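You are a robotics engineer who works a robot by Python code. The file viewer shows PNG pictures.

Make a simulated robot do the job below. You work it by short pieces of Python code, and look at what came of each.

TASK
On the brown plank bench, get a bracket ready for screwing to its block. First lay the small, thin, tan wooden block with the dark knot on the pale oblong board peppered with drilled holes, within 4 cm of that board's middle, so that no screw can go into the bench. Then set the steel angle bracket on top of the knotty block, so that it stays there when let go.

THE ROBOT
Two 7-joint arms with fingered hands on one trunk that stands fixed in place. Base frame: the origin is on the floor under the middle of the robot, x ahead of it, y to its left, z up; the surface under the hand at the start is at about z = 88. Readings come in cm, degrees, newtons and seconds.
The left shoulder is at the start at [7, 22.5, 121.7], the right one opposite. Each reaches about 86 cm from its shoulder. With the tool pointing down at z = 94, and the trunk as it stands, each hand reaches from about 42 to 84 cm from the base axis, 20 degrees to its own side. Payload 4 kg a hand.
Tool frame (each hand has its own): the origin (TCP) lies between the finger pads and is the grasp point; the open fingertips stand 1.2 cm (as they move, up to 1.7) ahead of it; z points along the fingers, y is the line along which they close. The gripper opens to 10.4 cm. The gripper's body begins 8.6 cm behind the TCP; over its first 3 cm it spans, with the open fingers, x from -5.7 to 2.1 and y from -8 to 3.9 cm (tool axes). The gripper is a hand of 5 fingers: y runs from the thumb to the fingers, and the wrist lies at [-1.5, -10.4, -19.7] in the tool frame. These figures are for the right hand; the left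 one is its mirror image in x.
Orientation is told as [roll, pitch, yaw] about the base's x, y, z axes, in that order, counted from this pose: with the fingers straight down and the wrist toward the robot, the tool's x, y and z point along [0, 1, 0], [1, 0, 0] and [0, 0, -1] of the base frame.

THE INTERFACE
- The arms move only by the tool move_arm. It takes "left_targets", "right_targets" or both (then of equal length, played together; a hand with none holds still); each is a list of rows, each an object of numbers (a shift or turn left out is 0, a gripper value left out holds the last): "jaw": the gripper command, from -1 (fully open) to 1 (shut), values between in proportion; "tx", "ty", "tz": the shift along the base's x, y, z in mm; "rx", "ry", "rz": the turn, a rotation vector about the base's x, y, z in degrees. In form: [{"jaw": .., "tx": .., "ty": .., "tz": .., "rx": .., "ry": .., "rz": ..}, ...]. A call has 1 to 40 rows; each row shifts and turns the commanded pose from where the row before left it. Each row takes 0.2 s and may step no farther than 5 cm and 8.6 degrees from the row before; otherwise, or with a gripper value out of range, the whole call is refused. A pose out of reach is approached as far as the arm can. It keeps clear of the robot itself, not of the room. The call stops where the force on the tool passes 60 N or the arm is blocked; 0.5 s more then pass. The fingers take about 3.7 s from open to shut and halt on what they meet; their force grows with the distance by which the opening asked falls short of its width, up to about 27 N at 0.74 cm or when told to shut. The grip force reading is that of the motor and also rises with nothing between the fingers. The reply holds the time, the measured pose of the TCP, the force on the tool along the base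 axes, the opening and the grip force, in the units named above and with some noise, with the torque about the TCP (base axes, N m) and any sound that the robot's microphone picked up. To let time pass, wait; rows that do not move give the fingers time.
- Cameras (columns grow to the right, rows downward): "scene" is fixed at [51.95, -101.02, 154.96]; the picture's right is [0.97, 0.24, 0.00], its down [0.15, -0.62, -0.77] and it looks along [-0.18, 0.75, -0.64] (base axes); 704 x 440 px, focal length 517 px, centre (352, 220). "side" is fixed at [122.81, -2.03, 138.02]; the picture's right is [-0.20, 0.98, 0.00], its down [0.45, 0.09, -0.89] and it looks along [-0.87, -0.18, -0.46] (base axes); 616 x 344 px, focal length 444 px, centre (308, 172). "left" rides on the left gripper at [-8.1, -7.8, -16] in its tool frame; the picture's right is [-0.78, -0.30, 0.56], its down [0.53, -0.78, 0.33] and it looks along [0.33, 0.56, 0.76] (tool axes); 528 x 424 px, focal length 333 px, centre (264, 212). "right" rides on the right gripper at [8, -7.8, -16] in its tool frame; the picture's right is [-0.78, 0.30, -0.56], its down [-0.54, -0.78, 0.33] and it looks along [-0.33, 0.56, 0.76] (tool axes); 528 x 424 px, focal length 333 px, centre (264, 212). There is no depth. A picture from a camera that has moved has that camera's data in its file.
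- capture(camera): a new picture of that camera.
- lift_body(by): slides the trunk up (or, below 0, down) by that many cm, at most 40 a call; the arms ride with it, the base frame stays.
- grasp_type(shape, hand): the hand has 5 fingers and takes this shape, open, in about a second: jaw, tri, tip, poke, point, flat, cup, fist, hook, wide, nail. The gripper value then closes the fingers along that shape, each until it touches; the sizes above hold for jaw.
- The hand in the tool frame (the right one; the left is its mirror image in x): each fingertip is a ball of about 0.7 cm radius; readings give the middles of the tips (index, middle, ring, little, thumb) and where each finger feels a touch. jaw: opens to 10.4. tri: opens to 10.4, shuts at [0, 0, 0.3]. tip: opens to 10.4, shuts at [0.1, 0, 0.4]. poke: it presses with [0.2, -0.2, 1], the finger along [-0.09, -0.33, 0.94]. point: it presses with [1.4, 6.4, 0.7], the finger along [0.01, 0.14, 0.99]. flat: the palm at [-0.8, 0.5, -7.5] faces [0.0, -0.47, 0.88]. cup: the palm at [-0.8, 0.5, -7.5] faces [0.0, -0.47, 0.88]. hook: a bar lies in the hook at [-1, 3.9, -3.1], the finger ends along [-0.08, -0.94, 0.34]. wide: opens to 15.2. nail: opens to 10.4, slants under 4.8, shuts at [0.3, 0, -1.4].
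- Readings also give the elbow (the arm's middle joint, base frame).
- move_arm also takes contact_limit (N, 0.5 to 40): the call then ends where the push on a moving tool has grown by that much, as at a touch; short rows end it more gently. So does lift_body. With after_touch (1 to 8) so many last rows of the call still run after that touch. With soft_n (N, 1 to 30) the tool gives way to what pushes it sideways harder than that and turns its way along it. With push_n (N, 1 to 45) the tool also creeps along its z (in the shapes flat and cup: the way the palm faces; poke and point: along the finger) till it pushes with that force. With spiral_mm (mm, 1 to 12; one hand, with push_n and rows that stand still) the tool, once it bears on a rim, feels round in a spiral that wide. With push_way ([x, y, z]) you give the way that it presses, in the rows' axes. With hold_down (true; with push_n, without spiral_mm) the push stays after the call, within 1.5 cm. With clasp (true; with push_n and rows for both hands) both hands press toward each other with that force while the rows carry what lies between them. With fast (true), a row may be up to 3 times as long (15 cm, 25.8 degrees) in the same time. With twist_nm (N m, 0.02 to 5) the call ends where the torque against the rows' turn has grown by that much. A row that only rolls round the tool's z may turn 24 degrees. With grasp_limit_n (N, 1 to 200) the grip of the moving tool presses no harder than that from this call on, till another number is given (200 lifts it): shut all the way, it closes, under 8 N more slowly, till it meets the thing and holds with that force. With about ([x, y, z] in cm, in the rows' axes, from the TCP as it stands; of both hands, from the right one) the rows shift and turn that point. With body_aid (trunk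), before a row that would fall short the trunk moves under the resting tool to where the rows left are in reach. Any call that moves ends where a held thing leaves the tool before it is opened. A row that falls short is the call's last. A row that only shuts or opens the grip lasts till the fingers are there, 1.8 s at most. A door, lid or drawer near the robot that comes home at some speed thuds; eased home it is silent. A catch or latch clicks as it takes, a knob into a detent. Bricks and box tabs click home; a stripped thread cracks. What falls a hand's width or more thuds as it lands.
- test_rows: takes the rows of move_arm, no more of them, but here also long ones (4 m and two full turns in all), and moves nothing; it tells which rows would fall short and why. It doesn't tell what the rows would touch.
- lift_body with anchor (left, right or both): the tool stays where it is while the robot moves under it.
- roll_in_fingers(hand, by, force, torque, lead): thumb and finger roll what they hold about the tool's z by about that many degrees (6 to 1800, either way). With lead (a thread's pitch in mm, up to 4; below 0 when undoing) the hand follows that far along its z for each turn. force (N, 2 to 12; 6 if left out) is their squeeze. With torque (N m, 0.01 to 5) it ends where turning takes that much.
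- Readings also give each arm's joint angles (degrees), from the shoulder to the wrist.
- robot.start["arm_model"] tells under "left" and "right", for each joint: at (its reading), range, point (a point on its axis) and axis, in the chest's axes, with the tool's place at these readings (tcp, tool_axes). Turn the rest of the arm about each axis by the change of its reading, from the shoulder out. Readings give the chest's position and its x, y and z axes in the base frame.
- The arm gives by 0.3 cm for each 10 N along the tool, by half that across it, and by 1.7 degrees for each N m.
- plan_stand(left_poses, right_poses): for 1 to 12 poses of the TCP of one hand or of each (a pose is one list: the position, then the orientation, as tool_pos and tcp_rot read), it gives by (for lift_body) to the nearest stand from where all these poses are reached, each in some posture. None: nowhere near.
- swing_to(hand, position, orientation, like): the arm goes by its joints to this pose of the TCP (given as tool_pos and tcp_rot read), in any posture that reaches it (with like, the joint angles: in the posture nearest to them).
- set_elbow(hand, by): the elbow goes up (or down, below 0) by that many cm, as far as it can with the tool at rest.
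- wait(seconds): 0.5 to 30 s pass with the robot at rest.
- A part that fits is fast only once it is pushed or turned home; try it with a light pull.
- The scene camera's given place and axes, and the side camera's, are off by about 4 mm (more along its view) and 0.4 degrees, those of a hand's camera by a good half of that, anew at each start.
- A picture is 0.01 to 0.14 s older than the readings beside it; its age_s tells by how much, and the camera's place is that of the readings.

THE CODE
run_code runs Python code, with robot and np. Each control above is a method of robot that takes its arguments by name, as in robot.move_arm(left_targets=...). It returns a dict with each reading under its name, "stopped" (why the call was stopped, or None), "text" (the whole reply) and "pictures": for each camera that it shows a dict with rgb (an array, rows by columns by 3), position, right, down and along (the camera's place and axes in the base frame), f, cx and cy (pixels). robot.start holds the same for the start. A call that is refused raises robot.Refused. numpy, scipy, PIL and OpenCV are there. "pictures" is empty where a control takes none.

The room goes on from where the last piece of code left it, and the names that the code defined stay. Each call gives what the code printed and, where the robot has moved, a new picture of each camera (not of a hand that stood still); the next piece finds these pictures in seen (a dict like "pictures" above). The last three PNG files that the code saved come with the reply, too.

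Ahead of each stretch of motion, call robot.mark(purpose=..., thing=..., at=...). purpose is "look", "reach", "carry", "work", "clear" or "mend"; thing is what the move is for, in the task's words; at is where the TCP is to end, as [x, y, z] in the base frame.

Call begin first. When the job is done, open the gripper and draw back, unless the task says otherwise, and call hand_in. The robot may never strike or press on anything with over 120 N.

Request:
begin()

```text
The code runs in /workdir/runs/start0.
time_s: 0.0
left_tool_pos: [61.04, -3.22, 115.29]
left_tcp_rot: [0.0, 0.0, 0.0]
left_ft_force: [-0.6, -0.3, 0.4]
left_torque: [0.0, 0.02, -0.01]
left_opening: 10.36
left_grip_force: 0.0
left_shape: jaw
left_fingertips: [[-0.51, 5.84, 0.31], [1.08, 5.93, 0.42], [2.95, 6.04, 0.02], [4.33, 5.73, -1.92], [-0.03, -5.87, 0.21]]
left_joint angles: [76.6, -2.4, -44.5, 80.2, 26.7, -109.8, 47.9]
left_elbow: [39.2, 19.72, 115.21]
right_tool_pos: [35.17, -38.89, 106.09]
right_tcp_rot: [0.0, 0.0, 0.0]
right_ft_force: [0.8, -0.7, -0.2]
right_torque: [0.01, 0.0, -0.02]
right_opening: 10.37
right_grip_force: 0.0
right_shape: jaw
right_fingertips: [[0.64, 5.83, 0.29], [-1.1, 5.89, 0.39], [-2.78, 5.89, 0.02], [-4.28, 5.69, -1.92], [0.04, -5.99, 0.22]]
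right_joint angles: [-11.6, 55.6, 44.8, 140.4, 69.0, -101.2, 22.9]
right_elbow: [4.89, -50.33, 104.33]
trunk travel left (down, up): [-71.2, 22.8]
chest position: [-0.02, -0.03, 121.72]
chest axes: [[1.0, 0.0002, -0.0002], [-0.0002, 1.0, 0.0002], [0.0002, -0.0002, 1.0]]
at 0 s; pictures: scene, right, left, side
```

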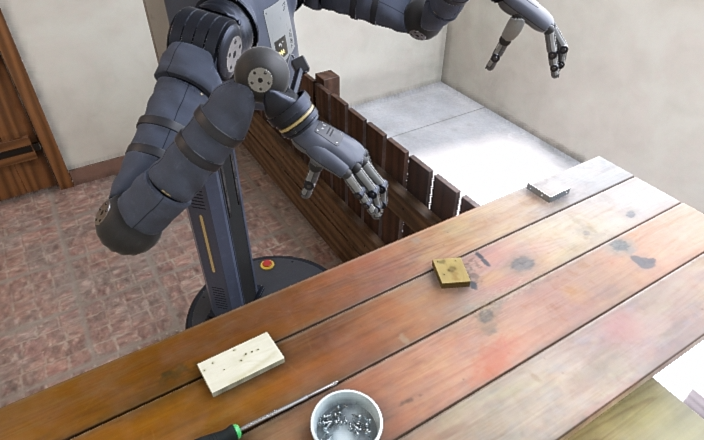

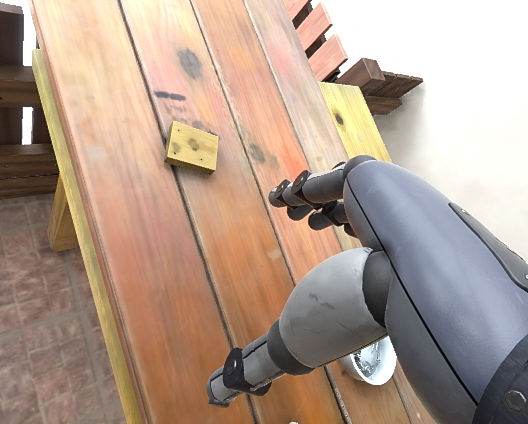

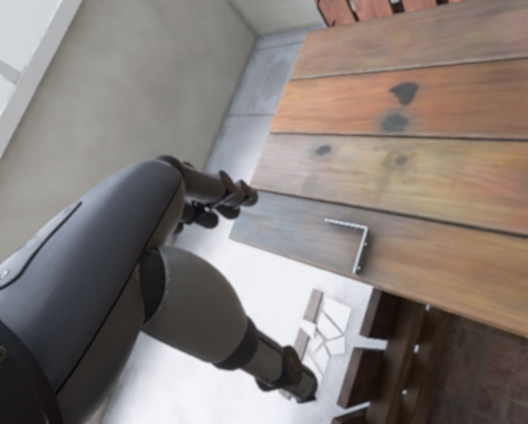

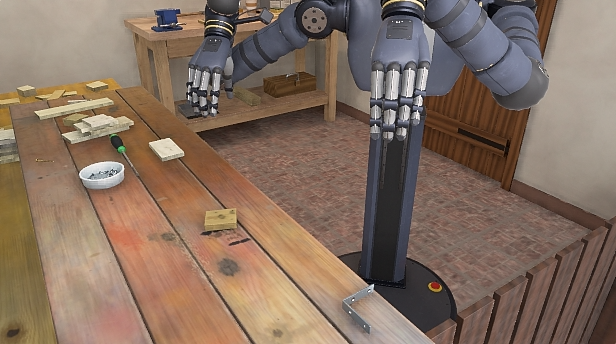

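```python
from PIL import Image
import cv2, json
P=robot.start['pictures']
for k,v in P.items():
    print(k,{a:(np.round(b,3).tolist() if a!='rgb' else b.shape) for a,b in v.items()})
print({k:v for k,v in robot.start.items() if k not in('pictures','text')})
def crop(p,box,s,name):
    im=Image.fromarray(p['rgb']).crop(box); im=im.resize((im.width*s,im.height*s),Image.BICUBIC); im.save(name); return im
def ray(p,u,v):
    d=np.array(p['along'])+np.array(p['right'])*(u-p['cx'])/p['f']+np.array(p['down'])*(v-p['cy'])/p['f']
    return np.array(p['position'],float),d/np.linalg.norm(d)
def onz(p,u,v,z):
    o,d=ray(p,u,v); return o+d*(z-o[2])/d[2]
def proj(p,X):
    r=np.array(X,float)-np.array(p['position']); z=r@np.array(p['along'])
    return np.array([p['cx']+p['f']*(r@np.array(p['right']))/z,p['cy']+p['f']*(r@np.array(p['down']))/z])
def tri(obs):
    A=np.zeros((3,3));b=np.zeros(3)
    for p,u,v in obs:
        o,d=ray(p,u,v);M=np.eye(3)-np.outer(d,d);A+=M;b+=M@o
    X=np.linalg.solve(A,b)
    return X,[np.round(proj(p,X)-[u,v],1).tolist() for p,u,v in obs]
def montage(items,name):
    ims=[]
    for p,box,s in items:
        im=Image.fromarray(p['rgb']).crop(box); ims.append(im.resize((im.width*s,im.height*s),Image.BICUBIC))
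    W=sum(i.width for i in ims);H=max(i.height for i in ims)
    M=Image.new('RGB',(W,H));x=0
    for i in ims: M.paste(i,(x,0));x+=i.width
    M.save(name)
montage([(P['scene'],(420,245,480,305),8),(P['side'],(190,190,250,250),8),(P['right'],(160,115,225,180),8)],'a.png')
montage([(P['scene'],(520,160,580,220),8),(P['side'],(330,278,390,338),8),(P['left'],(315,212,380,280),8)],'b.png')
montage([(P['scene'],(190,320,295,405),8),(P['side'],(135,125,200,175),8)],'c.png')
```

```text
scene {'position': [51.95, -101.02, 154.96], 'right': [0.972, 0.237, 0.0], 'down': [0.151, -0.62, -0.77], 'along': [-0.182, 0.748, -0.638], 'f': 517.3, 'cx': 352.0, 'cy': 220.0, 'age_s': 0.106, 'rgb': (440, 704, 3)}
right {'position': [27.39, -30.84, 122.17], 'right': [0.298, -0.775, 0.557], 'down': [-0.776, -0.537, -0.332], 'along': [0.556, -0.334, -0.761], 'f': 332.9, 'cx': 264.0, 'cy': 212.0, 'age_s': 0.04, 'rgb': (424, 528, 3)}
left {'position': [53.27, -11.28, 131.12], 'right': [-0.295, -0.776, -0.557], 'down': [-0.778, 0.534, -0.332], 'along': [0.555, 0.335, -0.761], 'f': 332.9, 'cx': 264.0, 'cy': 212.0, 'age_s': 0.04, 'rgb': (424, 528, 3)}
side {'position': [122.81, -2.03, 138.02], 'right': [-0.2, 0.98, 0.0], 'down': [0.451, 0.092, -0.888], 'along': [-0.87, -0.178, -0.46], 'f': 444.1, 'cx': 308.0, 'cy': 172.0, 'age_s': 0.104, 'rgb': (344, 616, 3)}
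{'stopped': None, 'time_s': 0.0, 'left_tool_pos': [61.04, -3.22, 115.29], 'left_tcp_rot': [0.0, 0.0, 0.0], 'left_ft_force': [-0.6, -0.3, 0.4], 'left_torque': [0.0, 0.02, -0.01], 'left_opening': 10.36, 'left_grip_force': 0.0, 'left_shape': 'jaw', 'left_fingertips': [[-0.51, 5.84, 0.31], [1.08, 5.93, 0.42], [2.95, 6.04, 0.02], [4.33, 5.73, -1.92], [-0.03, -5.87, 0.21]], 'left_joint angles': [76.6, -2.4, -44.5, 80.2, 26.7, -109.8, 47.9], 'left_elbow': [39.2, 19.72, 115.21], 'right_tool_pos': [35.17, -38.89, 106.09], 'right_tcp_rot': [0.0, 0.0, 0.0], 'right_ft_force': [0.8, -0.7, -0.2], 'right_torque': [0.01, 0.0, -0.02], 'right_opening': 10.37, 'right_grip_force': 0.0, 'right_shape': 'jaw', 'right_fingertips': [[0.64, 5.83, 0.29], [-1.1, 5.89, 0.39], [-2.78, 5.89, 0.02], [-4.28, 5.69, -1.92], [0.04, -5.99, 0.22]], 'right_joint angles': [-11.6, 55.6, 44.8, 140.4, 69.0, -101.2, 22.9], 'right_elbow': [4.89, -50.33, 104.33], 'trunk travel left (down, up)': [-71.2, 22.8], 'chest position': [-0.02, -0.03, 121.72], 'chest axes': [[1.0, 0.0002, -0.0002], [-0.0002, 1.0, 0.0002], [0.0002, -0.0002, 1.0]], 'arm_model': {'left': {'at': [76.56, -2.43, -44.52, 80.18, 26.73, -109.82, 47.86], 'range': [[-66.0, 170.0], [-23.0, 147.0], [-147.0, 147.0], [2.0, 144.0], [-164.0, 164.0], [-115.0, 115.0], [-172.0, 172.0]], 'point': [[6.98, 15.52, 0.0], [6.98, 22.52, 0.0], [16.6, 22.1, -2.29], [39.32, 19.72, -6.26], [44.17, 12.96, -0.5], [50.5, -1.74, 13.22], [53.81, -1.74, 8.83]], 'axis': [[0.0, -1.0, 0.0002], [0.2323, 0.0002, 0.9726], [-0.9718, 0.0425, 0.2321], [-0.1923, -0.7125, -0.6748], [-0.3005, 0.6974, -0.6507], [-0.5919, -0.6713, -0.4461], [-0.6017, -0.0002, 0.7987]], 'slides': [False, False, False, False, False, False, False], 'tcp': [60.95, -3.24, -6.51], 'tool_axes': [[-0.0004, 1.0, -0.0001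], [1.0, 0.0004, -0.0001], [-0.0001, -0.0001, -1.0]]}, 'right': {'at': [-11.56, 55.6, 44.83, 140.4, 69.02, -101.23, 22.9], 'range': [[-66.0, 170.0], [-23.0, 147.0], [-147.0, 147.0], [2.0, 144.0], [-164.0, 164.0], [-115.0, 115.0], [-172.0, 172.0]], 'point': [[6.98, -15.48, 0.01], [6.98, -22.48, 0.01], [5.86, -30.65, -5.47], [4.87, -50.51, -17.39], [11.97, -48.38, -10.5], [24.71, -40.33, 4.24], [28.02, -40.33, -0.15]], 'axis': [[0.0, -1.0, 0.0002], [-0.9797, 0.0, 0.2002], [-0.1131, -0.8252, -0.5533], [-0.5736, -0.4005, 0.7146], [0.6043, 0.3821, 0.6992], [0.311, -0.921, 0.2345], [0.6019, -0.0001, -0.7986]], 'slides': [False, False, False, False, False, False, False], 'tcp': [35.15, -38.83, -15.49], 'tool_axes': [[-0.0003, 1.0, -0.0003], [1.0, 0.0003, 0.0001], [0.0001, -0.0003, -1.0]]}}}
at 0 s; pictures: a.png, b.png, c.png
```

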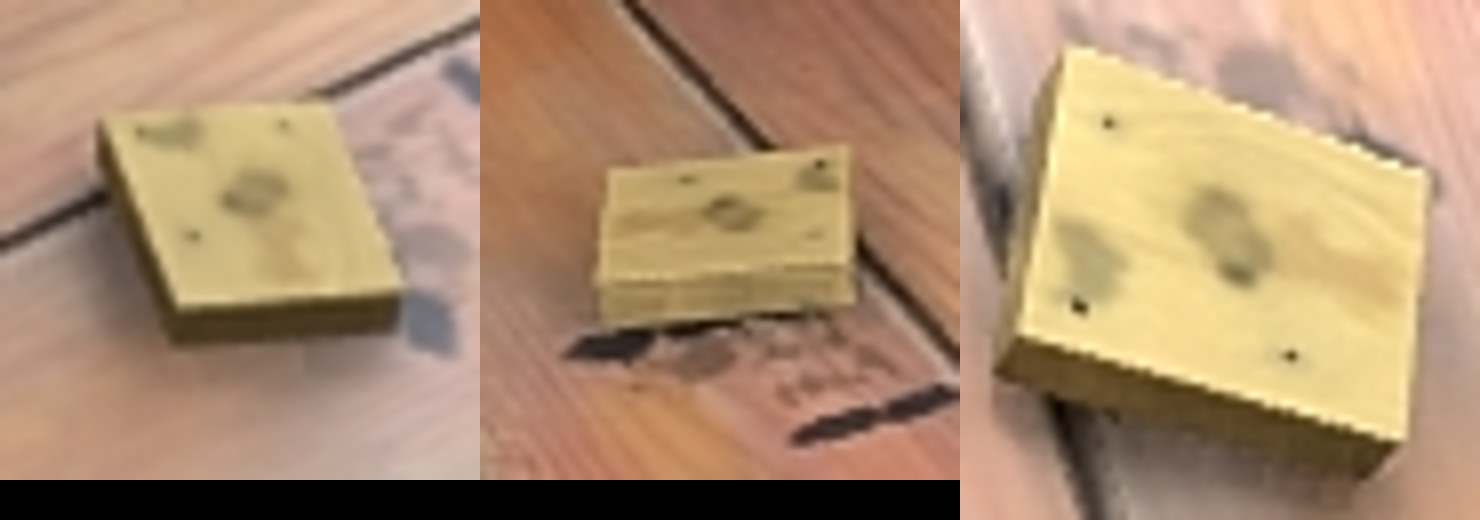

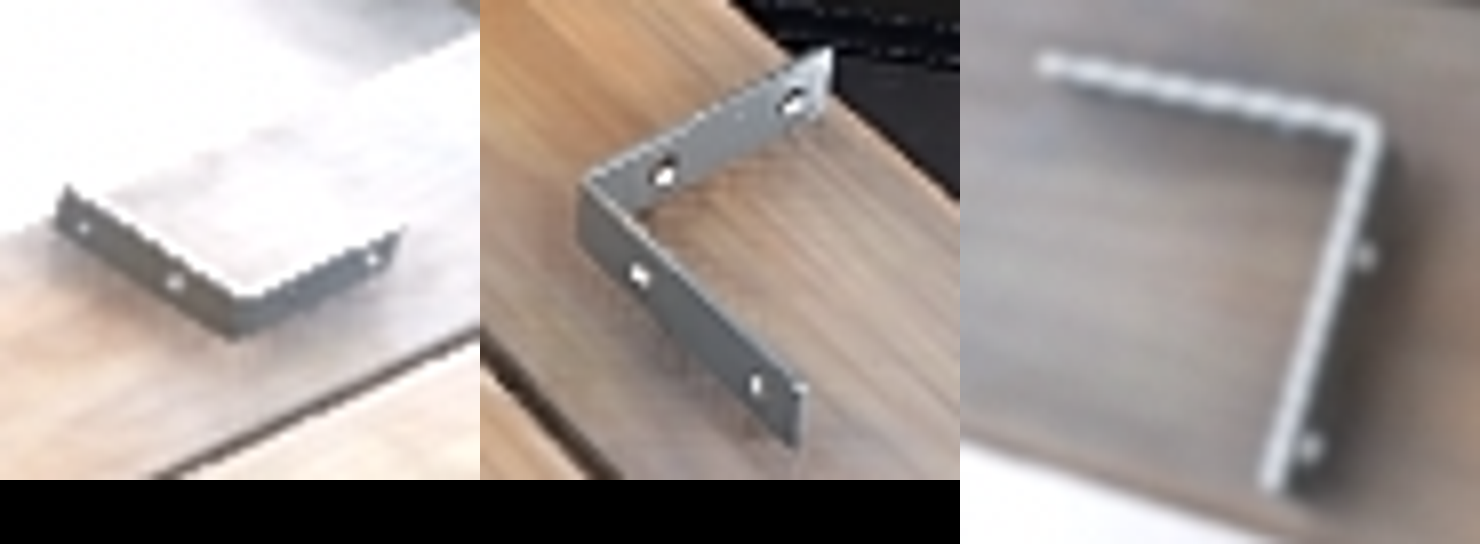

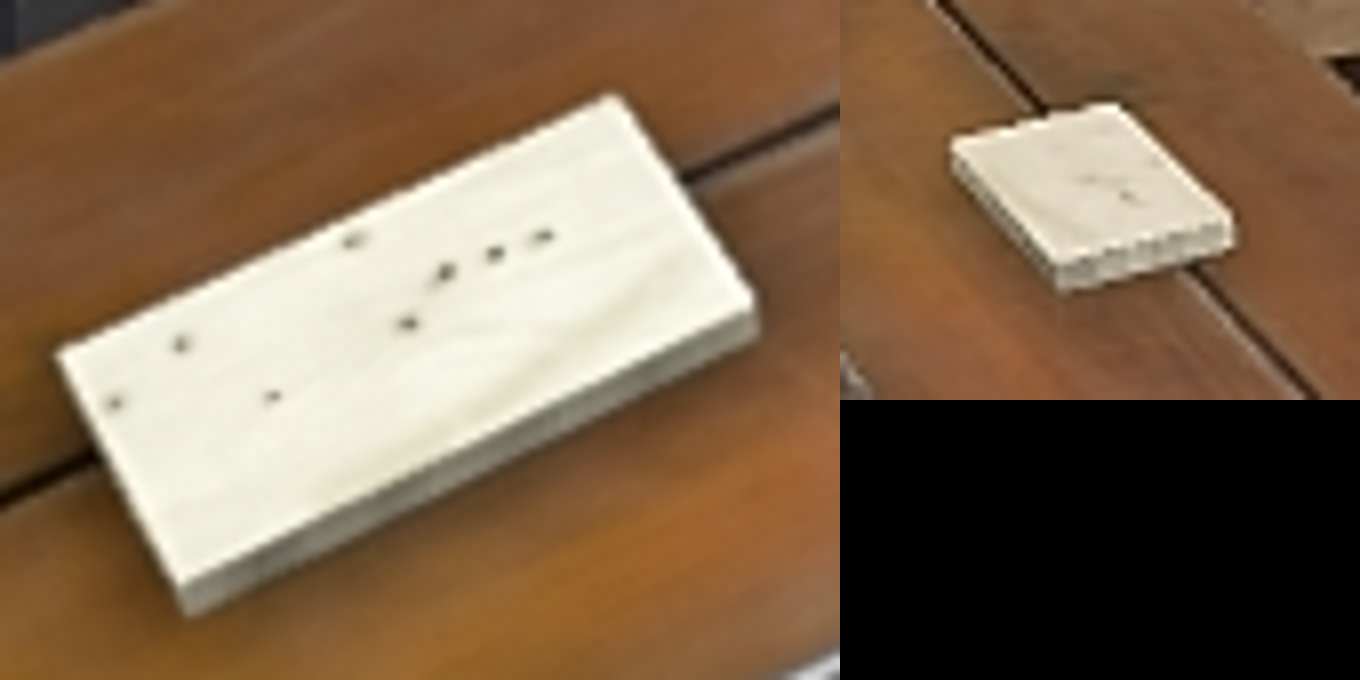

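```python
np.set_printoptions(precision=2,suppress=True)
S,D,R,L=P['scene'],P['side'],P['right'],P['left']
def o(p,org,xy,s=8): return (p,org[0]+xy[0]/s,org[1]+xy[1]/s)
blk=[]
for a,b,c in [((103,117),(368,145),(58,335)),((328,100),(375,262),(106,45)),((402,290),(118,282),(472,172)),((175,307),(130,168),(445,441))]:
    X,e=tri([o(S,(420,245),a),o(D,(190,190),b),o(R,(160,115),c)]);blk.append(X);print('blk',X,e)
blk=np.array(blk);print(blk.mean(0),[ (np.linalg.norm(blk[i]-blk[(i+1)%4]),np.degrees(np.arctan2(*(blk[(i+1)%4]-blk[i])[1::-1]))) for i in range(4)])
print('bottom D',tri([o(S,(420,245),(175,345)),o(R,(160,115),(403,478))]))
print('bottom C',tri([o(S,(420,245),(398,328)),o(D,(190,190),(122,322))]))
br=[]
for a,b,c in [((68,183),(353,47),(312,488)),((240,298),(103,180),(412,122)),((403,228),(323,388),(78,63))]:
    X,e=tri([o(S,(520,160),a),o(D,(330,278),b),o(L,(315,212),c)]);br.append(X);print('br',X,e)
br=np.array(br)
for i in(0,2): d=br[i]-br[1];print(np.linalg.norm(d),np.degrees(np.arctan2(d[1],d[0])))
for a,b in [((56,226),(348,103)),((233,341),(100,238)),((393,268),(316,448))]:
    print('brb',tri([o(S,(520,160),a),o(D,(330,278),b)]))
bd=[]
for a,b in [((55,355),(272,102)),((615,93),(393,220)),((755,298),(220,265)),((183,587),(110,142))]:
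    X,e=tri([o(S,(190,320),a),o(D,(135,125),b)]);bd.append(X);print('bd',X,e)
bd=np.array(bd);print(bd.mean(0),[ (np.linalg.norm(bd[i]-bd[(i+1)%4]),np.degrees(np.arctan2(*(bd[(i+1)%4]-bd[i])[1::-1]))) for i in range(4)])
print(tri([o(S,(190,320),(758,335)),o(D,(135,125),(222,292))]))
crop(D,(0,60,260,220),5,'a.png');crop(S,(0,0,704,440),2,'b.png')
```

```text
blk [ 50.06 -31.74  89.55] [[-0.7, -0.1], [0.8, 0.5], [2.1, -0.3]]
blk [ 54.96 -29.91  89.46] [[-0.8, 0.0], [0.4, 0.4], [1.2, -0.7]]
blk [ 57.11 -35.57  89.56] [[-0.1, -0.1], [0.7, 0.3], [1.2, 0.3]]
blk [ 52.35 -37.26  89.59] [[-0.2, -0.2], [0.7, 0.4], [1.5, 0.2]]
[ 53.62 -33.62  89.54] [(np.float64(5.236947514002003), np.float64(20.47176173428947)), (np.float64(6.057989951989486), np.float64(-69.27138266386585)), (np.float64(5.046865455979686), np.float64(-160.4363044844881)), (np.float64(5.981149837725792), np.float64(112.55273229684066))]
bottom D (array([ 52.45, -37.03,  88.05]), [[-0.5, 0.3], [0.1, -0.8]])
bottom C (array([ 57.19, -35.7 ,  88.5 ]), [[-0.0, -0.1], [-0.1, 0.0]])
br [67.43 -2.3  89.56] [[-0.3, -1.7], [1.9, 1.6], [3.9, -1.7]]
br [71.91 -6.59 89.49] [[0.5, -1.3], [2.7, 1.3], [4.7, -1.3]]
br [76.24 -2.1  89.44] [[-0.1, -1.7], [2.9, 1.7], [4.4, -1.7]]
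6.1993501712569 136.2458882411119
6.237035995646354 46.07951246137916
brb (array([67.39, -2.72, 88.15]), [[-0.3, -0.7], [-0.7, 0.9]])
brb (array([71.9 , -7.05, 88.12]), [[-0.1, -0.2], [-0.3, 0.3]])
brb (array([76.25, -2.6 , 88.1 ]), [[-0.2, -0.4], [-0.4, 0.5]])
bd [ 19.03 -62.52  89.79] [[0.2, 0.4], [0.1, -0.2]]
bd [ 26.85 -54.3   89.61] [[0.2, 0.5], [0.2, -0.2]]
bd [ 31.1  -58.15  89.61] [[0.2, 0.4], [0.2, -0.2]]
bd [ 23.34 -66.3   89.74] [[0.0, 0.1], [-0.0, -0.0]]
[ 25.08 -60.32  89.69] [(np.float64(11.350093777623663), np.float64(46.41302483970413)), (np.float64(5.737674096716292), np.float64(-42.195607629711525)), (np.float64(11.247063957328173), np.float64(-133.62271890982345)), (np.float64(5.734218244317544), np.float64(138.83059502213794))]
(array([ 31.1 , -58.26,  88.63]), [[0.1, 0.3], [0.1, -0.1]])
at 0 s; pictures: a.png, b.png
```

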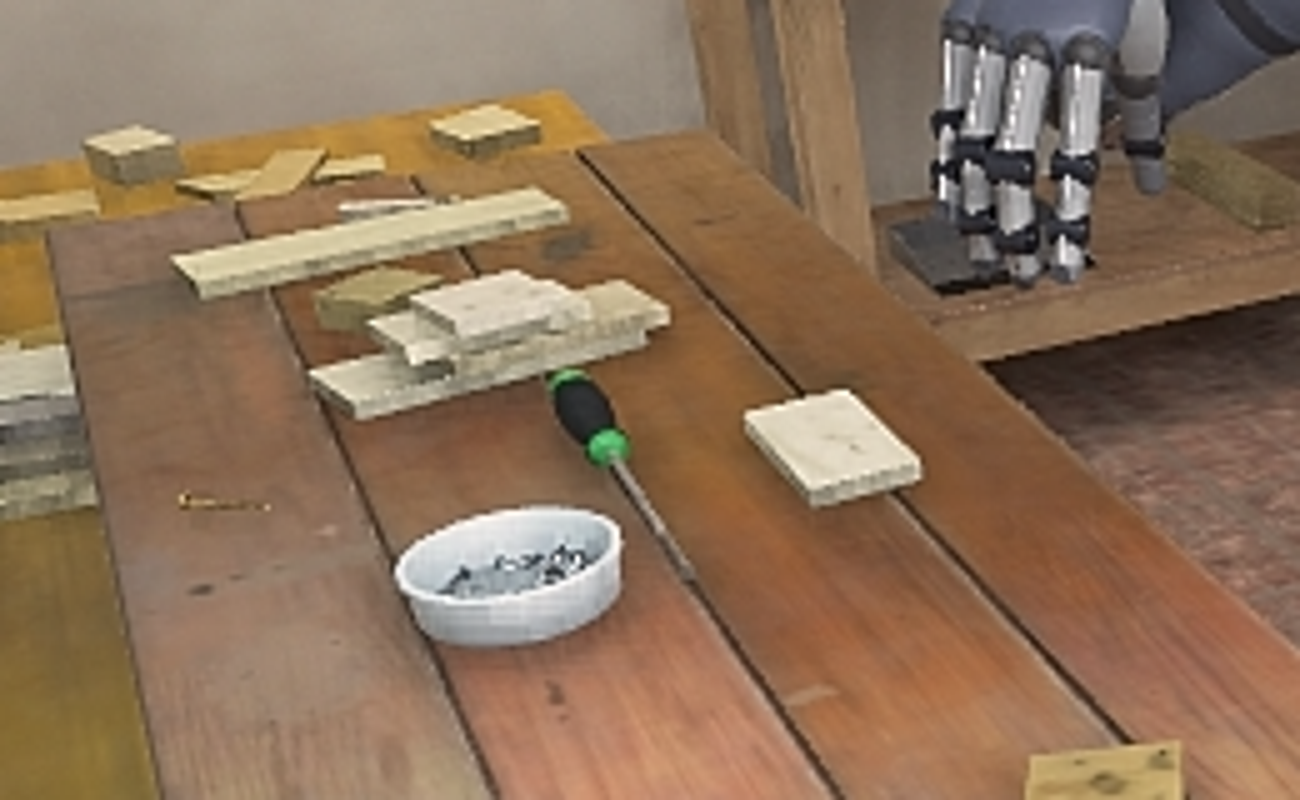

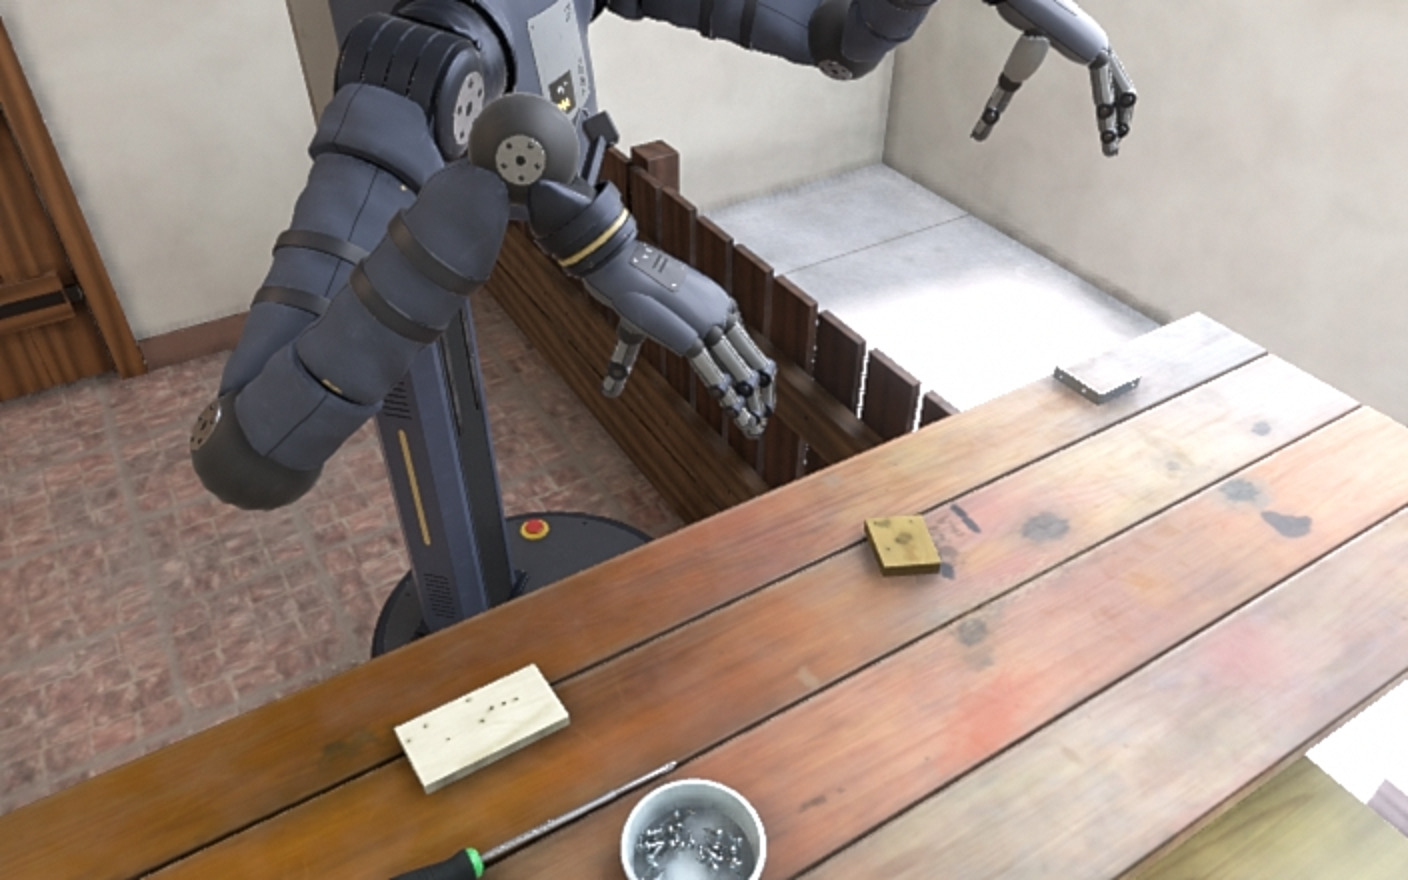

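```python
from scipy.spatial.transform import Rotation as Ro, Slerp
from scipy.interpolate import CubicSpline, PchipInterpolator
R0=np.array([[0,1,0],[1,0,0],[0,0,-1.]]).T
def rot(rpy): return Ro.from_euler('xyz',rpy,degrees=True)
def toolR(rpy): return rot(rpy).as_matrix()@R0
def jaw(w): return float(np.clip(1-2*w/10.4,-1,1))
def bez(pts,t):
    pts=[np.array(p,float) for p in pts]
    while len(pts)>1: pts=[a*(1-t)+b*t for a,b in zip(pts[:-1],pts[1:])]
    return pts[0]
def path(pts,r0,r1,n,j=None,jfrom=0):
    T=np.linspace(0,1,400);C=np.array([bez(pts,t) for t in T]);s=np.r_[0,np.cumsum(np.linalg.norm(np.diff(C,axis=0),axis=1))]
    u=np.linspace(0,1,n+1);e=u*u*(3-2*u)
    Q=np.array([np.interp(e*s[-1],s,C[:,k]) for k in range(3)]).T
    rv=(rot(r1)*rot(r0).inv()).as_rotvec(degrees=True)
    rows=[]
    for i in range(n):
        d=(Q[i+1]-Q[i])*10;w=rv*(e[i+1]-e[i])
        r=dict(tx=float(d[0]),ty=float(d[1]),tz=float(d[2]),rx=float(w[0]),ry=float(w[1]),rz=float(w[2]))
        if j is not None and i>=jfrom: r['jaw']=j
        rows.append(r)
    return rows
for poses in ([[53.6,-33.6,89.8,0,0,21],[25.1,-60.3,91,0,0,-43]],[[73.5,-5,89.3,0,0,-44],[73.5,-5,95,0,0,-44]],[[73.5,-5,89.3,7,0,-44],[73.5,-5,95,7,0,-44],[26,-62,92,7,0,-44]],[[69,-3.7,89.3,0,0,46]]):
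    print(robot.plan_stand(right_poses=poses)['text'])
print(toolR([7,0,-44])@np.array([-1.5,-10.4,-19.7]))
rows=path([[35.17,-38.89,106.09],[50,-34.5,104],[53.55,-33.4,96]],[0,0,0],[0,0,21],9,jaw(7.6))
print(robot.test_rows(right_targets=rows)['text'])
```

```text
by: 0.0
by: None
by: None
by: -10.0
[-10.18   4.43  19.37]
every row is in reach
right fingertips at the last pose, as now bent (base frame): [[58.8, -30.7, 95.8], [59.5, -32.3, 95.7], [60.1, -33.9, 96.1], [60.4, -35.3, 98.0], [48.1, -35.5, 95.9]]
at 0 s; pictures: scene, side
```

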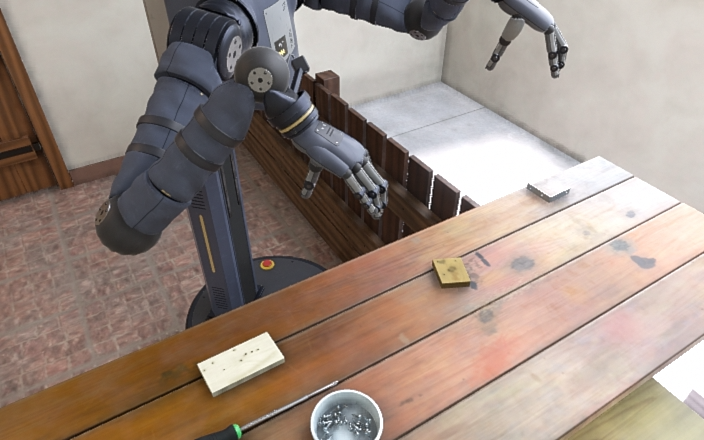

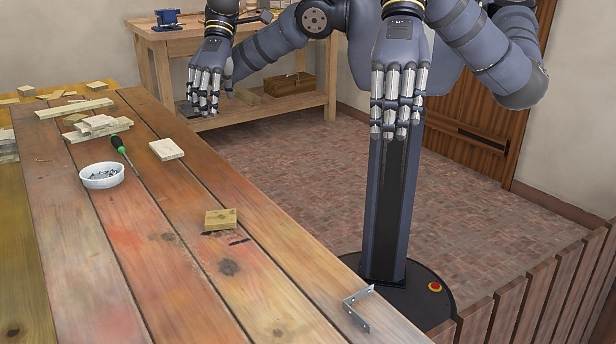

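```python
import time
def ori(yaw,side=0,fwd=0):
    # side: lean about the closing line (wrist to the right), fwd: lean about tool x (wrist back)
    return (Ro.from_euler('z',yaw,degrees=True)*Ro.from_euler('x',side,degrees=True)*Ro.from_euler('y',-fwd,degrees=True)).as_euler('xyz',degrees=True)
sh=np.array([7,-22.5,121.7])
t0=time.time()
for pos,yaw in (([73.5,-5,89.3],-44),([69,-3.7,89.3],46),([70,-4.7,89.3],46)):
    for side in (0,10,15,20,30):
        r=ori(yaw,side);w=np.array(pos)+toolR(r)@np.array([-1.5,-10.4,-19.7])
        print(pos,yaw,side,r,w,round(np.linalg.norm(w-sh),1),round(np.linalg.norm((w-sh)[:2]),1),robot.plan_stand(right_poses=[list(pos)+[float(a) for a in r]])['text'])
print(time.time()-t0)
```

```text
[73.5, -5, 89.3] -44 0 [  0.   0. -44.] [ 64.98   1.15 109.  ] 63.9 62.6 by: None
[73.5, -5, 89.3] -44 10 [ 10.   0. -44.] [ 62.62  -1.3  108.44] 61.0 59.5 by: None
[73.5, -5, 89.3] -44 15 [ 15.   0. -44.] [ 61.47  -2.49 107.94] 59.6 58.0 by: 0.0
[73.5, -5, 89.3] -44 20 [ 20.   0. -44.] [ 60.36  -3.64 107.3 ] 58.4 56.6 by: 0.0
[73.5, -5, 89.3] -44 30 [ 30.   0. -44.] [ 58.27  -5.8  105.61] 56.3 53.9 by: 0.0
[69, -3.7, 89.3] 46 0 [ 0.  0. 46.] [ 62.85 -12.22 109.  ] 58.2 56.8 by: -10.0
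[69, -3.7, 89.3] 46 10 [10.  0. 46.] [ 65.3  -14.58 108.44] 60.3 58.8 by: -10.0
[69, -3.7, 89.3] 46 15 [15.  0. 46.] [ 66.49 -15.73 107.94] 61.4 59.9 by: -10.0
[69, -3.7, 89.3] 46 20 [20.  0. 46.] [ 67.64 -16.84 107.3 ] 62.6 60.9 by: None
[69, -3.7, 89.3] 46 30 [30.  0. 46.] [ 69.8  -18.93 105.61] 64.9 62.9 by: None
[70, -4.7, 89.3] 46 0 [ 0.  0. 46.] [ 63.85 -13.22 109.  ] 59.0 57.6 by: -10.0
[70, -4.7, 89.3] 46 10 [10.  0. 46.] [ 66.3  -15.58 108.44] 61.2 59.7 by: -10.0
[70, -4.7, 89.3] 46 15 [15.  0. 46.] [ 67.49 -16.73 107.94] 62.3 60.8 by: -10.0
[70, -4.7, 89.3] 46 20 [20.  0. 46.] [ 68.64 -17.84 107.3 ] 63.5 61.8 by: None
[70, -4.7, 89.3] 46 30 [30.  0. 46.] [ 70.8  -19.93 105.61] 65.8 63.8 by: None
1.0076303482055664
at 0 s; pictures: scene, side
```

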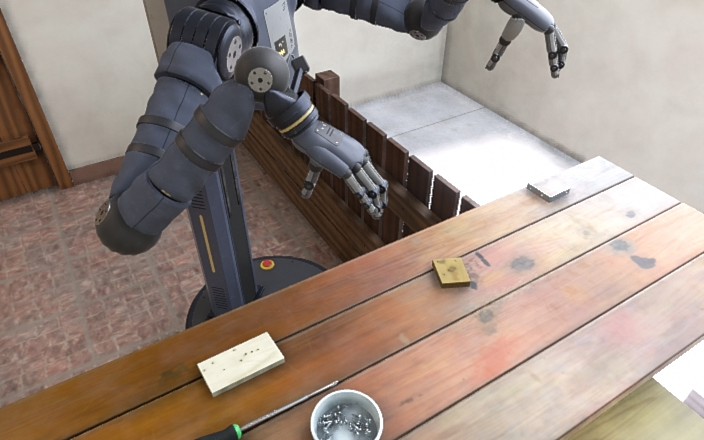

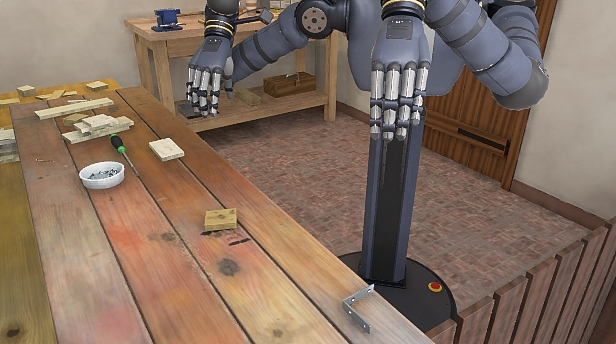

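```python
def show(r,h='right'):
    print(r['text'])
robot.mark(purpose='reach',thing='small tan wooden block with the dark knot',at=[53.55,-33.3,89.9])
rows=path([[35.17,-38.89,106.09],[52,-33.9,104],[53.55,-33.3,94.5]],[0,0,0],[0,0,21],10,jaw(7.6))
r=robot.move_arm(right_targets=rows);show(r)
```

```text
time_s: 2.4
left_tool_pos: [61.07, -3.23, 115.26]
left_tcp_rot: [0.0, 0.0, 0.0]
left_ft_force: [-0.9, 0.7, 0.0]
left_torque: [0.01, 0.02, 0.01]
left_opening: 10.36
left_grip_force: 0.0
left_shape: jaw
left_fingertips: [[-0.51, 5.84, 0.31], [1.08, 5.93, 0.42], [2.95, 6.04, 0.02], [4.33, 5.73, -1.92], [-0.03, -5.87, 0.21]]
left_joint angles: [76.5, -2.4, -44.5, 80.1, 26.7, -109.8, 47.9]
left_elbow: [39.2, 19.72, 115.21]
right_tool_pos: [53.52, -33.17, 94.71]
right_tcp_rot: [0.0, 0.2, 21.3]
right_ft_force: [-0.1, -0.5, 0.2]
right_torque: [0.0, 0.0, 0.0]
right_opening: 7.5
right_grip_force: 0.0
right_shape: jaw
right_fingertips: [[0.66, 4.48, 0.43], [-1.13, 4.42, 0.38], [-2.66, 4.61, -0.01], [-4.2, 4.66, -1.45], [0.04, -4.59, 0.3]]
right_joint angles: [25.5, 56.2, -18.2, 107.0, 60.5, -71.4, 4.3]
right_elbow: [16.93, -49.43, 105.26]
right joints allow a turn about the tool's z of: [80.0, -170.0]
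trunk travel left (down, up): [-71.2, 22.8]
chest position: [-0.01, -0.03, 121.73]
chest axes: [[1.0, 0.0, -0.0002], [0.0, 1.0, 0.0001], [0.0002, -0.0001, 1.0]]
at 2 s; pictures: scene, right, side
```

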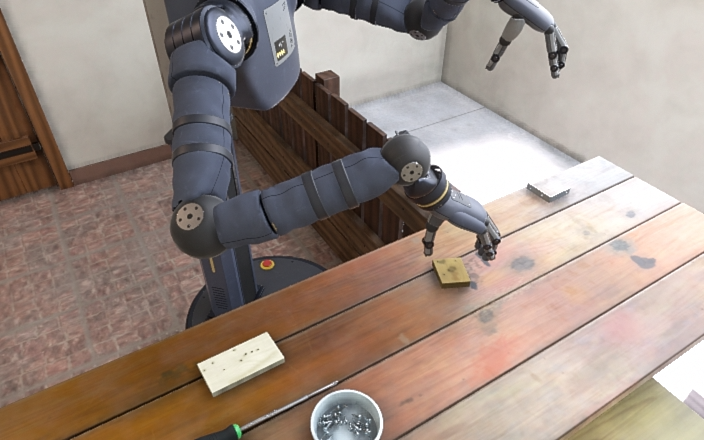

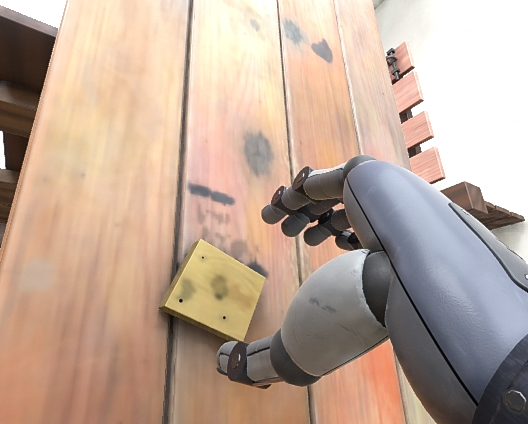

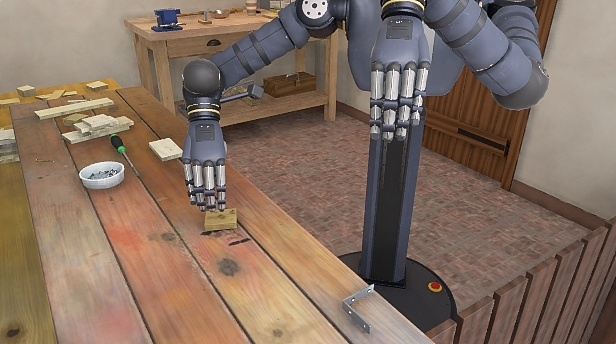

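```python
R1=seen['right'];S1=seen['scene'];D1=seen['side']
crop(R1,(150,230,280,350),8,'a.png')
```

```text
at 2 s; pictures: a.png
```

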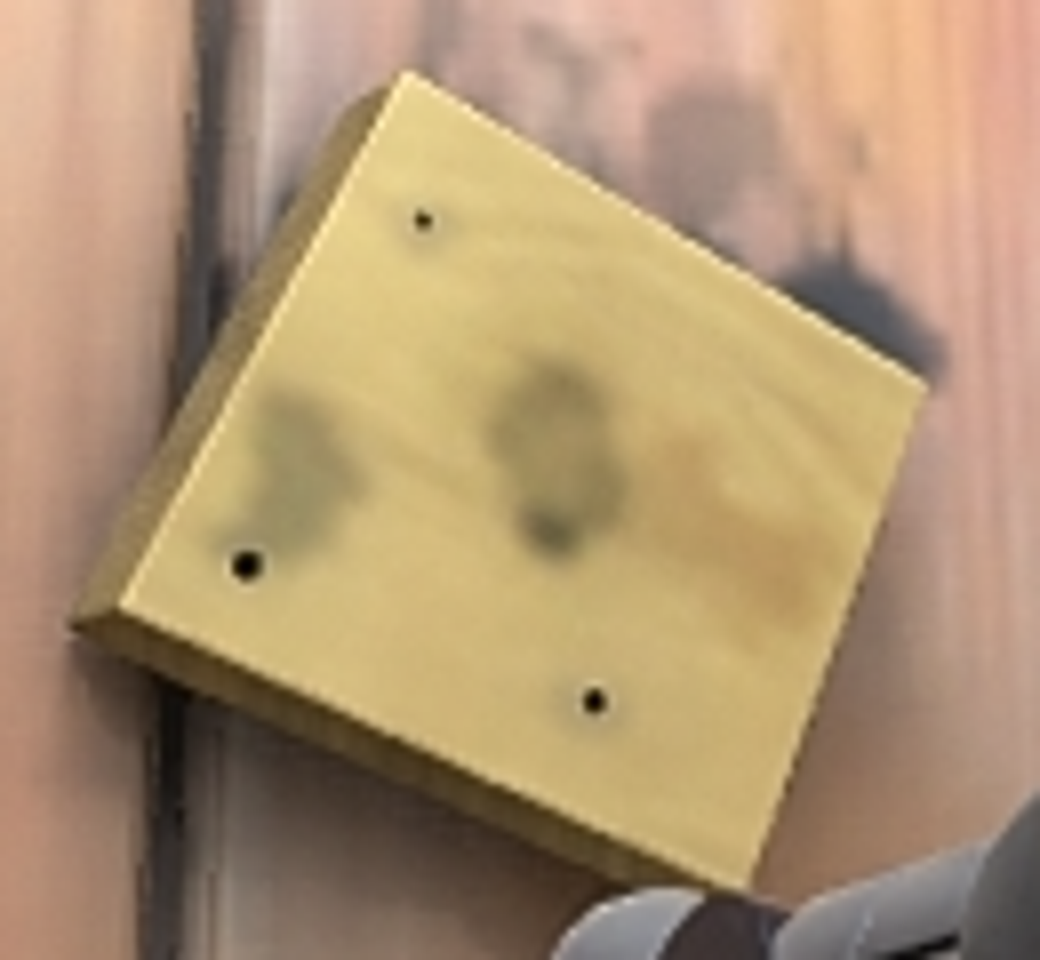

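```python
c0=[(58,335),(106,45),(472,172),(445,441),(119,306),(149,122),(330,355),(33,372)]
c1=[(118,605),(407,67),(930,385),(748,893),(246,565),(423,220),(594,700),(68,628)]
cs=[(103,117),(328,100),(402,290),(175,307)]
for i,(a,b) in enumerate(zip(c0,c1)):
    print(tri([o(R,(160,115),a),o(R1,(150,230),b)]), tri([o(S,(420,245),cs[i]),o(R1,(150,230),b)]) if i<4 else '')
for z in (89.0,89.3,89.6):
    Q=np.array([onz(*o(R1,(150,230),b),z) for b in c1[:4]]);print(z,Q.mean(0),[(round(float(np.linalg.norm(Q[i]-Q[(i+1)%4])),2),round(float(np.degrees(np.arctan2(*(Q[(i+1)%4]-Q[i])[1::-1]))),1)) for i in range(4)])
def tips(r): return np.array(r['right_tool_pos'])+np.array(r['right_fingertips'])@toolR(r['right_tcp_rot']).T
print(tips(r))
for p in (R1,S1,D1): print([proj(p,t).round(1).tolist() for t in tips(r)])
from PIL import ImageDraw
def over(items,name):
    ims=[]
    for p,box,s,pts,rad in items:
        im=Image.fromarray(p['rgb']).crop(box); im=im.resize((im.width*s,im.height*s),Image.BICUBIC);d=ImageDraw.Draw(im)
        for X in pts:
            u=(proj(p,X)-box[:2])*s;rr=max(2,rad*p['f']/((np.array(X)-p['position'])@np.array(p['along']))*s)
            d.ellipse([u[0]-rr,u[1]-rr,u[0]+rr,u[1]+rr],outline='red')
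        ims.append(im)
    M=Image.new('RGB',(sum(i.width for i in ims),max(i.height for i in ims)));x=0
    for i in ims: M.paste(i,(x,0));x+=i.width
    M.save(name)
over([(R1,(205,180,375,390),3,tips(r),.7),(S1,(415,220,510,295),6,tips(r),.7),(D1,(180,175,240,235),6,tips(r),.7)],'a.png')
```

```text
(array([ 50.21, -31.54,  89.  ]), [[-0.4, -0.1], [0.6, 0.3]]) (array([ 50.14, -31.46,  89.27]), [[-0.2, 0.0], [0.3, -0.5]])
(array([ 55.47, -29.79,  88.59]), [[-0.2, -0.0], [0.3, 0.1]]) (array([ 55.09, -29.72,  89.31]), [[-0.1, 0.0], [0.2, -0.3]])
(array([ 57.4 , -35.47,  89.12]), [[-0.2, 0.0], [0.4, 0.0]]) (array([ 57.17, -35.37,  89.37]), [[0.2, -0.1], [-0.2, 0.4]])
(array([ 52.62, -37.18,  89.08]), [[-0.1, 0.0], [0.1, -0.0]]) (array([ 52.44, -37.06,  89.38]), [[0.3, -0.1], [-0.3, 0.6]])
(array([ 51.15, -32.02,  89.13]), [[-0.4, -0.1], [0.6, 0.3]]) 
(array([ 54.43, -30.92,  88.94]), [[-0.4, -0.1], [0.6, 0.2]]) 
(array([ 52.7 , -35.  ,  89.06]), [[-0.2, 0.0], [0.3, 0.1]]) 
(array([ 50.11, -31.55,  87.99]), [[-0.5, -0.1], [0.8, 0.4]]) 
89.0 [ 53.88 -33.48  89.  ] [(5.34, 19.2), (6.15, -68.9), (5.1, -160.3), (6.21, 113.2)]
89.3 [ 53.74 -33.41  89.3 ] [(5.26, 19.2), (6.07, -68.9), (5.03, -160.3), (6.12, 113.2)]
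89.6 [ 53.59 -33.34  89.6 ] [(5.19, 19.2), (5.98, -68.9), (4.96, -160.3), (6.04, 113.2)]
[[ 57.45 -30.93  94.26]
 [ 58.05 -32.62  94.31]
 [ 58.78 -33.97  94.7 ]
 [ 59.39 -35.39  96.14]
 [ 49.23 -34.8   94.43]]
[[268.5, 210.7], [289.3, 225.5], [310.5, 233.2], [342.0, 238.3], [228.0, 355.5]]
[[477.9, 243.8], [480.9, 250.6], [485.3, 255.0], [490.1, 255.0], [428.0, 250.3]]
[[225.5, 208.3], [215.7, 208.7], [206.9, 208.2], [197.4, 202.4], [222.0, 184.3]]
at 2 s; pictures: a.png
```

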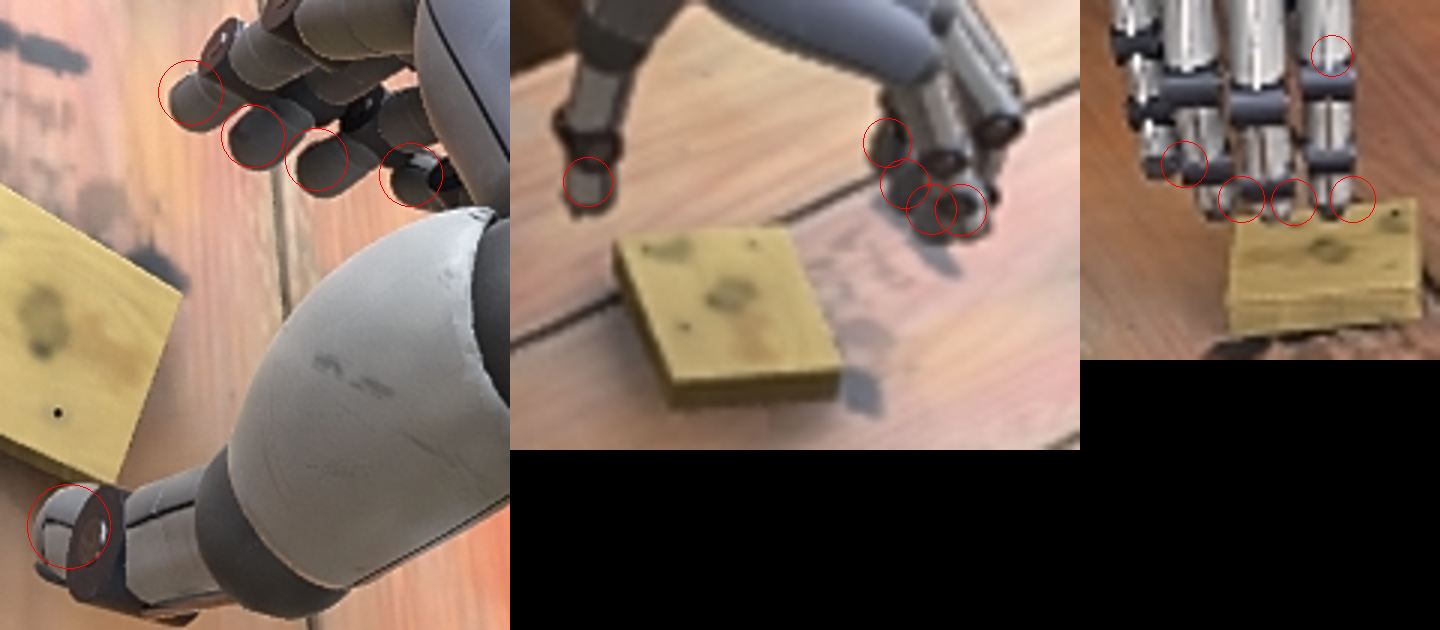

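```python
def brief(r):
    print({k:v for k,v in r.items() if (k.startswith('right') or k in('stopped','time_s') or not (k.startswith('left') or k.startswith('chest') or k in('text','pictures')))})
rows=[dict(tx=.5,ty=2.2,tz=-20,rz=-.3),dict(tz=-22)]+[dict(tz=-4)]*2+[dict(tz=-2)]*4+[dict(tz=2)]
r=robot.move_arm(right_targets=rows,contact_limit=3,after_touch=1);show(r)
```

```text
time_s: 6.0
left_tool_pos: [61.04, -3.23, 115.28]
left_tcp_rot: [0.0, 0.0, 0.0]
left_ft_force: [-0.5, 0.4, 0.6]
left_torque: [-0.02, 0.0, -0.02]
left_opening: 10.36
left_grip_force: 0.1
left_shape: jaw
left_fingertips: [[-0.51, 5.84, 0.31], [1.08, 5.93, 0.42], [2.95, 6.04, 0.02], [4.33, 5.73, -1.92], [-0.03, -5.87, 0.21]]
left_joint angles: [76.5, -2.4, -44.5, 80.1, 26.7, -109.8, 47.9]
left_elbow: [39.2, 19.72, 115.21]
right_tool_pos: [53.63, -33.13, 89.2]
right_tcp_rot: [0.1, 0.0, 20.8]
right_ft_force: [0.3, -0.9, -0.9]
right_torque: [0.01, -0.05, 0.0]
right_opening: 7.49
right_grip_force: 0.1
right_shape: jaw
right_fingertips: [[0.66, 4.48, 0.43], [-1.13, 4.42, 0.38], [-2.66, 4.61, -0.01], [-4.2, 4.66, -1.45], [0.04, -4.59, 0.3]]
right_touch: [-, [-0.81, 4.51, 1.17], -, -, -]
right_joint angles: [20.5, 53.9, -19.9, 104.0, 56.3, -64.7, 3.0]
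right_elbow: [15.8, -48.93, 103.8]
right joints allow a turn about the tool's z of: [90.0, -170.0]
trunk travel left (down, up): [-71.2, 22.8]
chest position: [-0.05, -0.02, 121.73]
chest axes: [[1.0, 0.0, 0.0001], [0.0, 1.0, 0.0001], [-0.0001, -0.0001, 1.0]]
stopped in row 9 (right hand): the force on the tool changed by as much as was asked; the commanded pose now lies on the row's line, as far along as the tool got
at 6 s; pictures: scene, right, side
```

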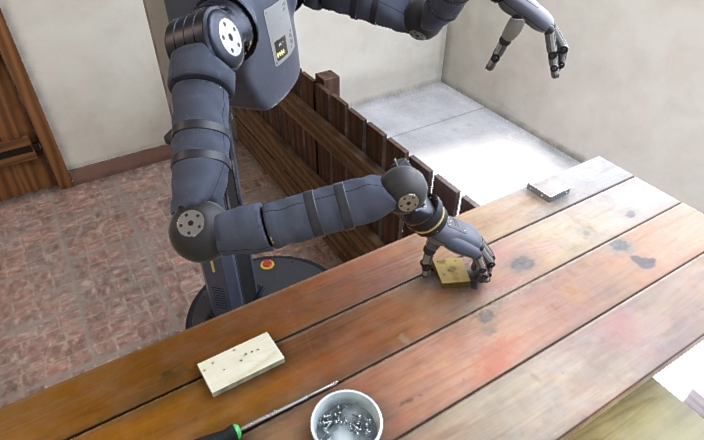

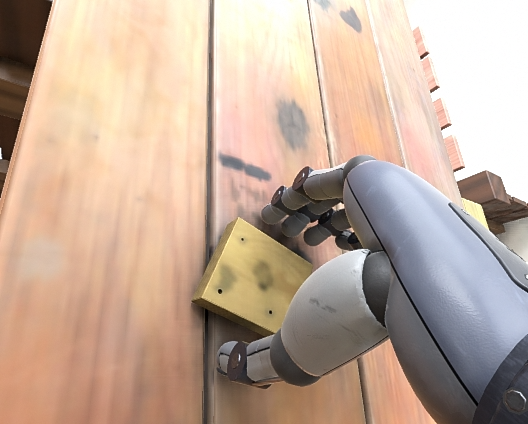

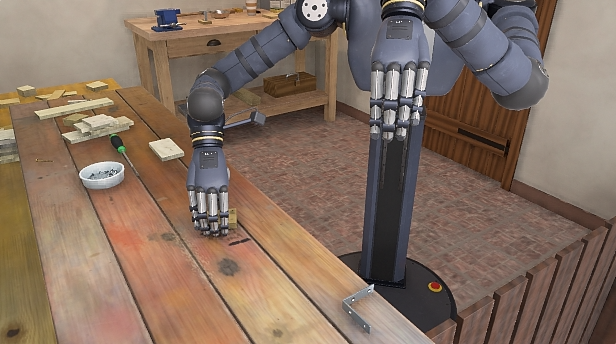

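```python
def show(r): print('\n'.join(l for l in r['text'].split('\n') if not l.startswith(('left_','chest','trunk'))))
r=robot.move_arm(right_targets=[dict(tz=1,jaw=1),dict(jaw=1),dict(),dict(),dict(),dict()],grasp_limit_n=12);show(r)
```

```text
time_s: 7.6
right_tool_pos: [53.64, -32.99, 89.25]
right_tcp_rot: [0.2, 0.1, 20.8]
right_ft_force: [0.3, -0.1, -0.6]
right_mean force: [-0.07, 0.1, -0.24]
right_torque: [-0.02, 0.0, -0.01]
right_opening: 4.73
right_grip_force: 11.8
right_shape: jaw
right_fingertips: [[0.53, 3.08, 0.42], [-1.12, 3.09, 0.27], [-2.8, 2.91, 0.17], [-4.3, 4.25, -1.24], [0.06, -3.13, 0.32]]
right_touch: [[0.55, 2.63, 0.43], [-1.16, 2.5, 0.27], [-2.63, 2.42, 0.17], -, [0.01, -2.57, 0.3]]
right_joint angles: [20.6, 54.0, -19.9, 104.1, 56.4, -65.0, 3.1]
right_elbow: [15.9, -48.91, 103.69]
right joints allow a turn about the tool's z of: [90.0, -170.0]
at 8 s; pictures: scene, right, side
```

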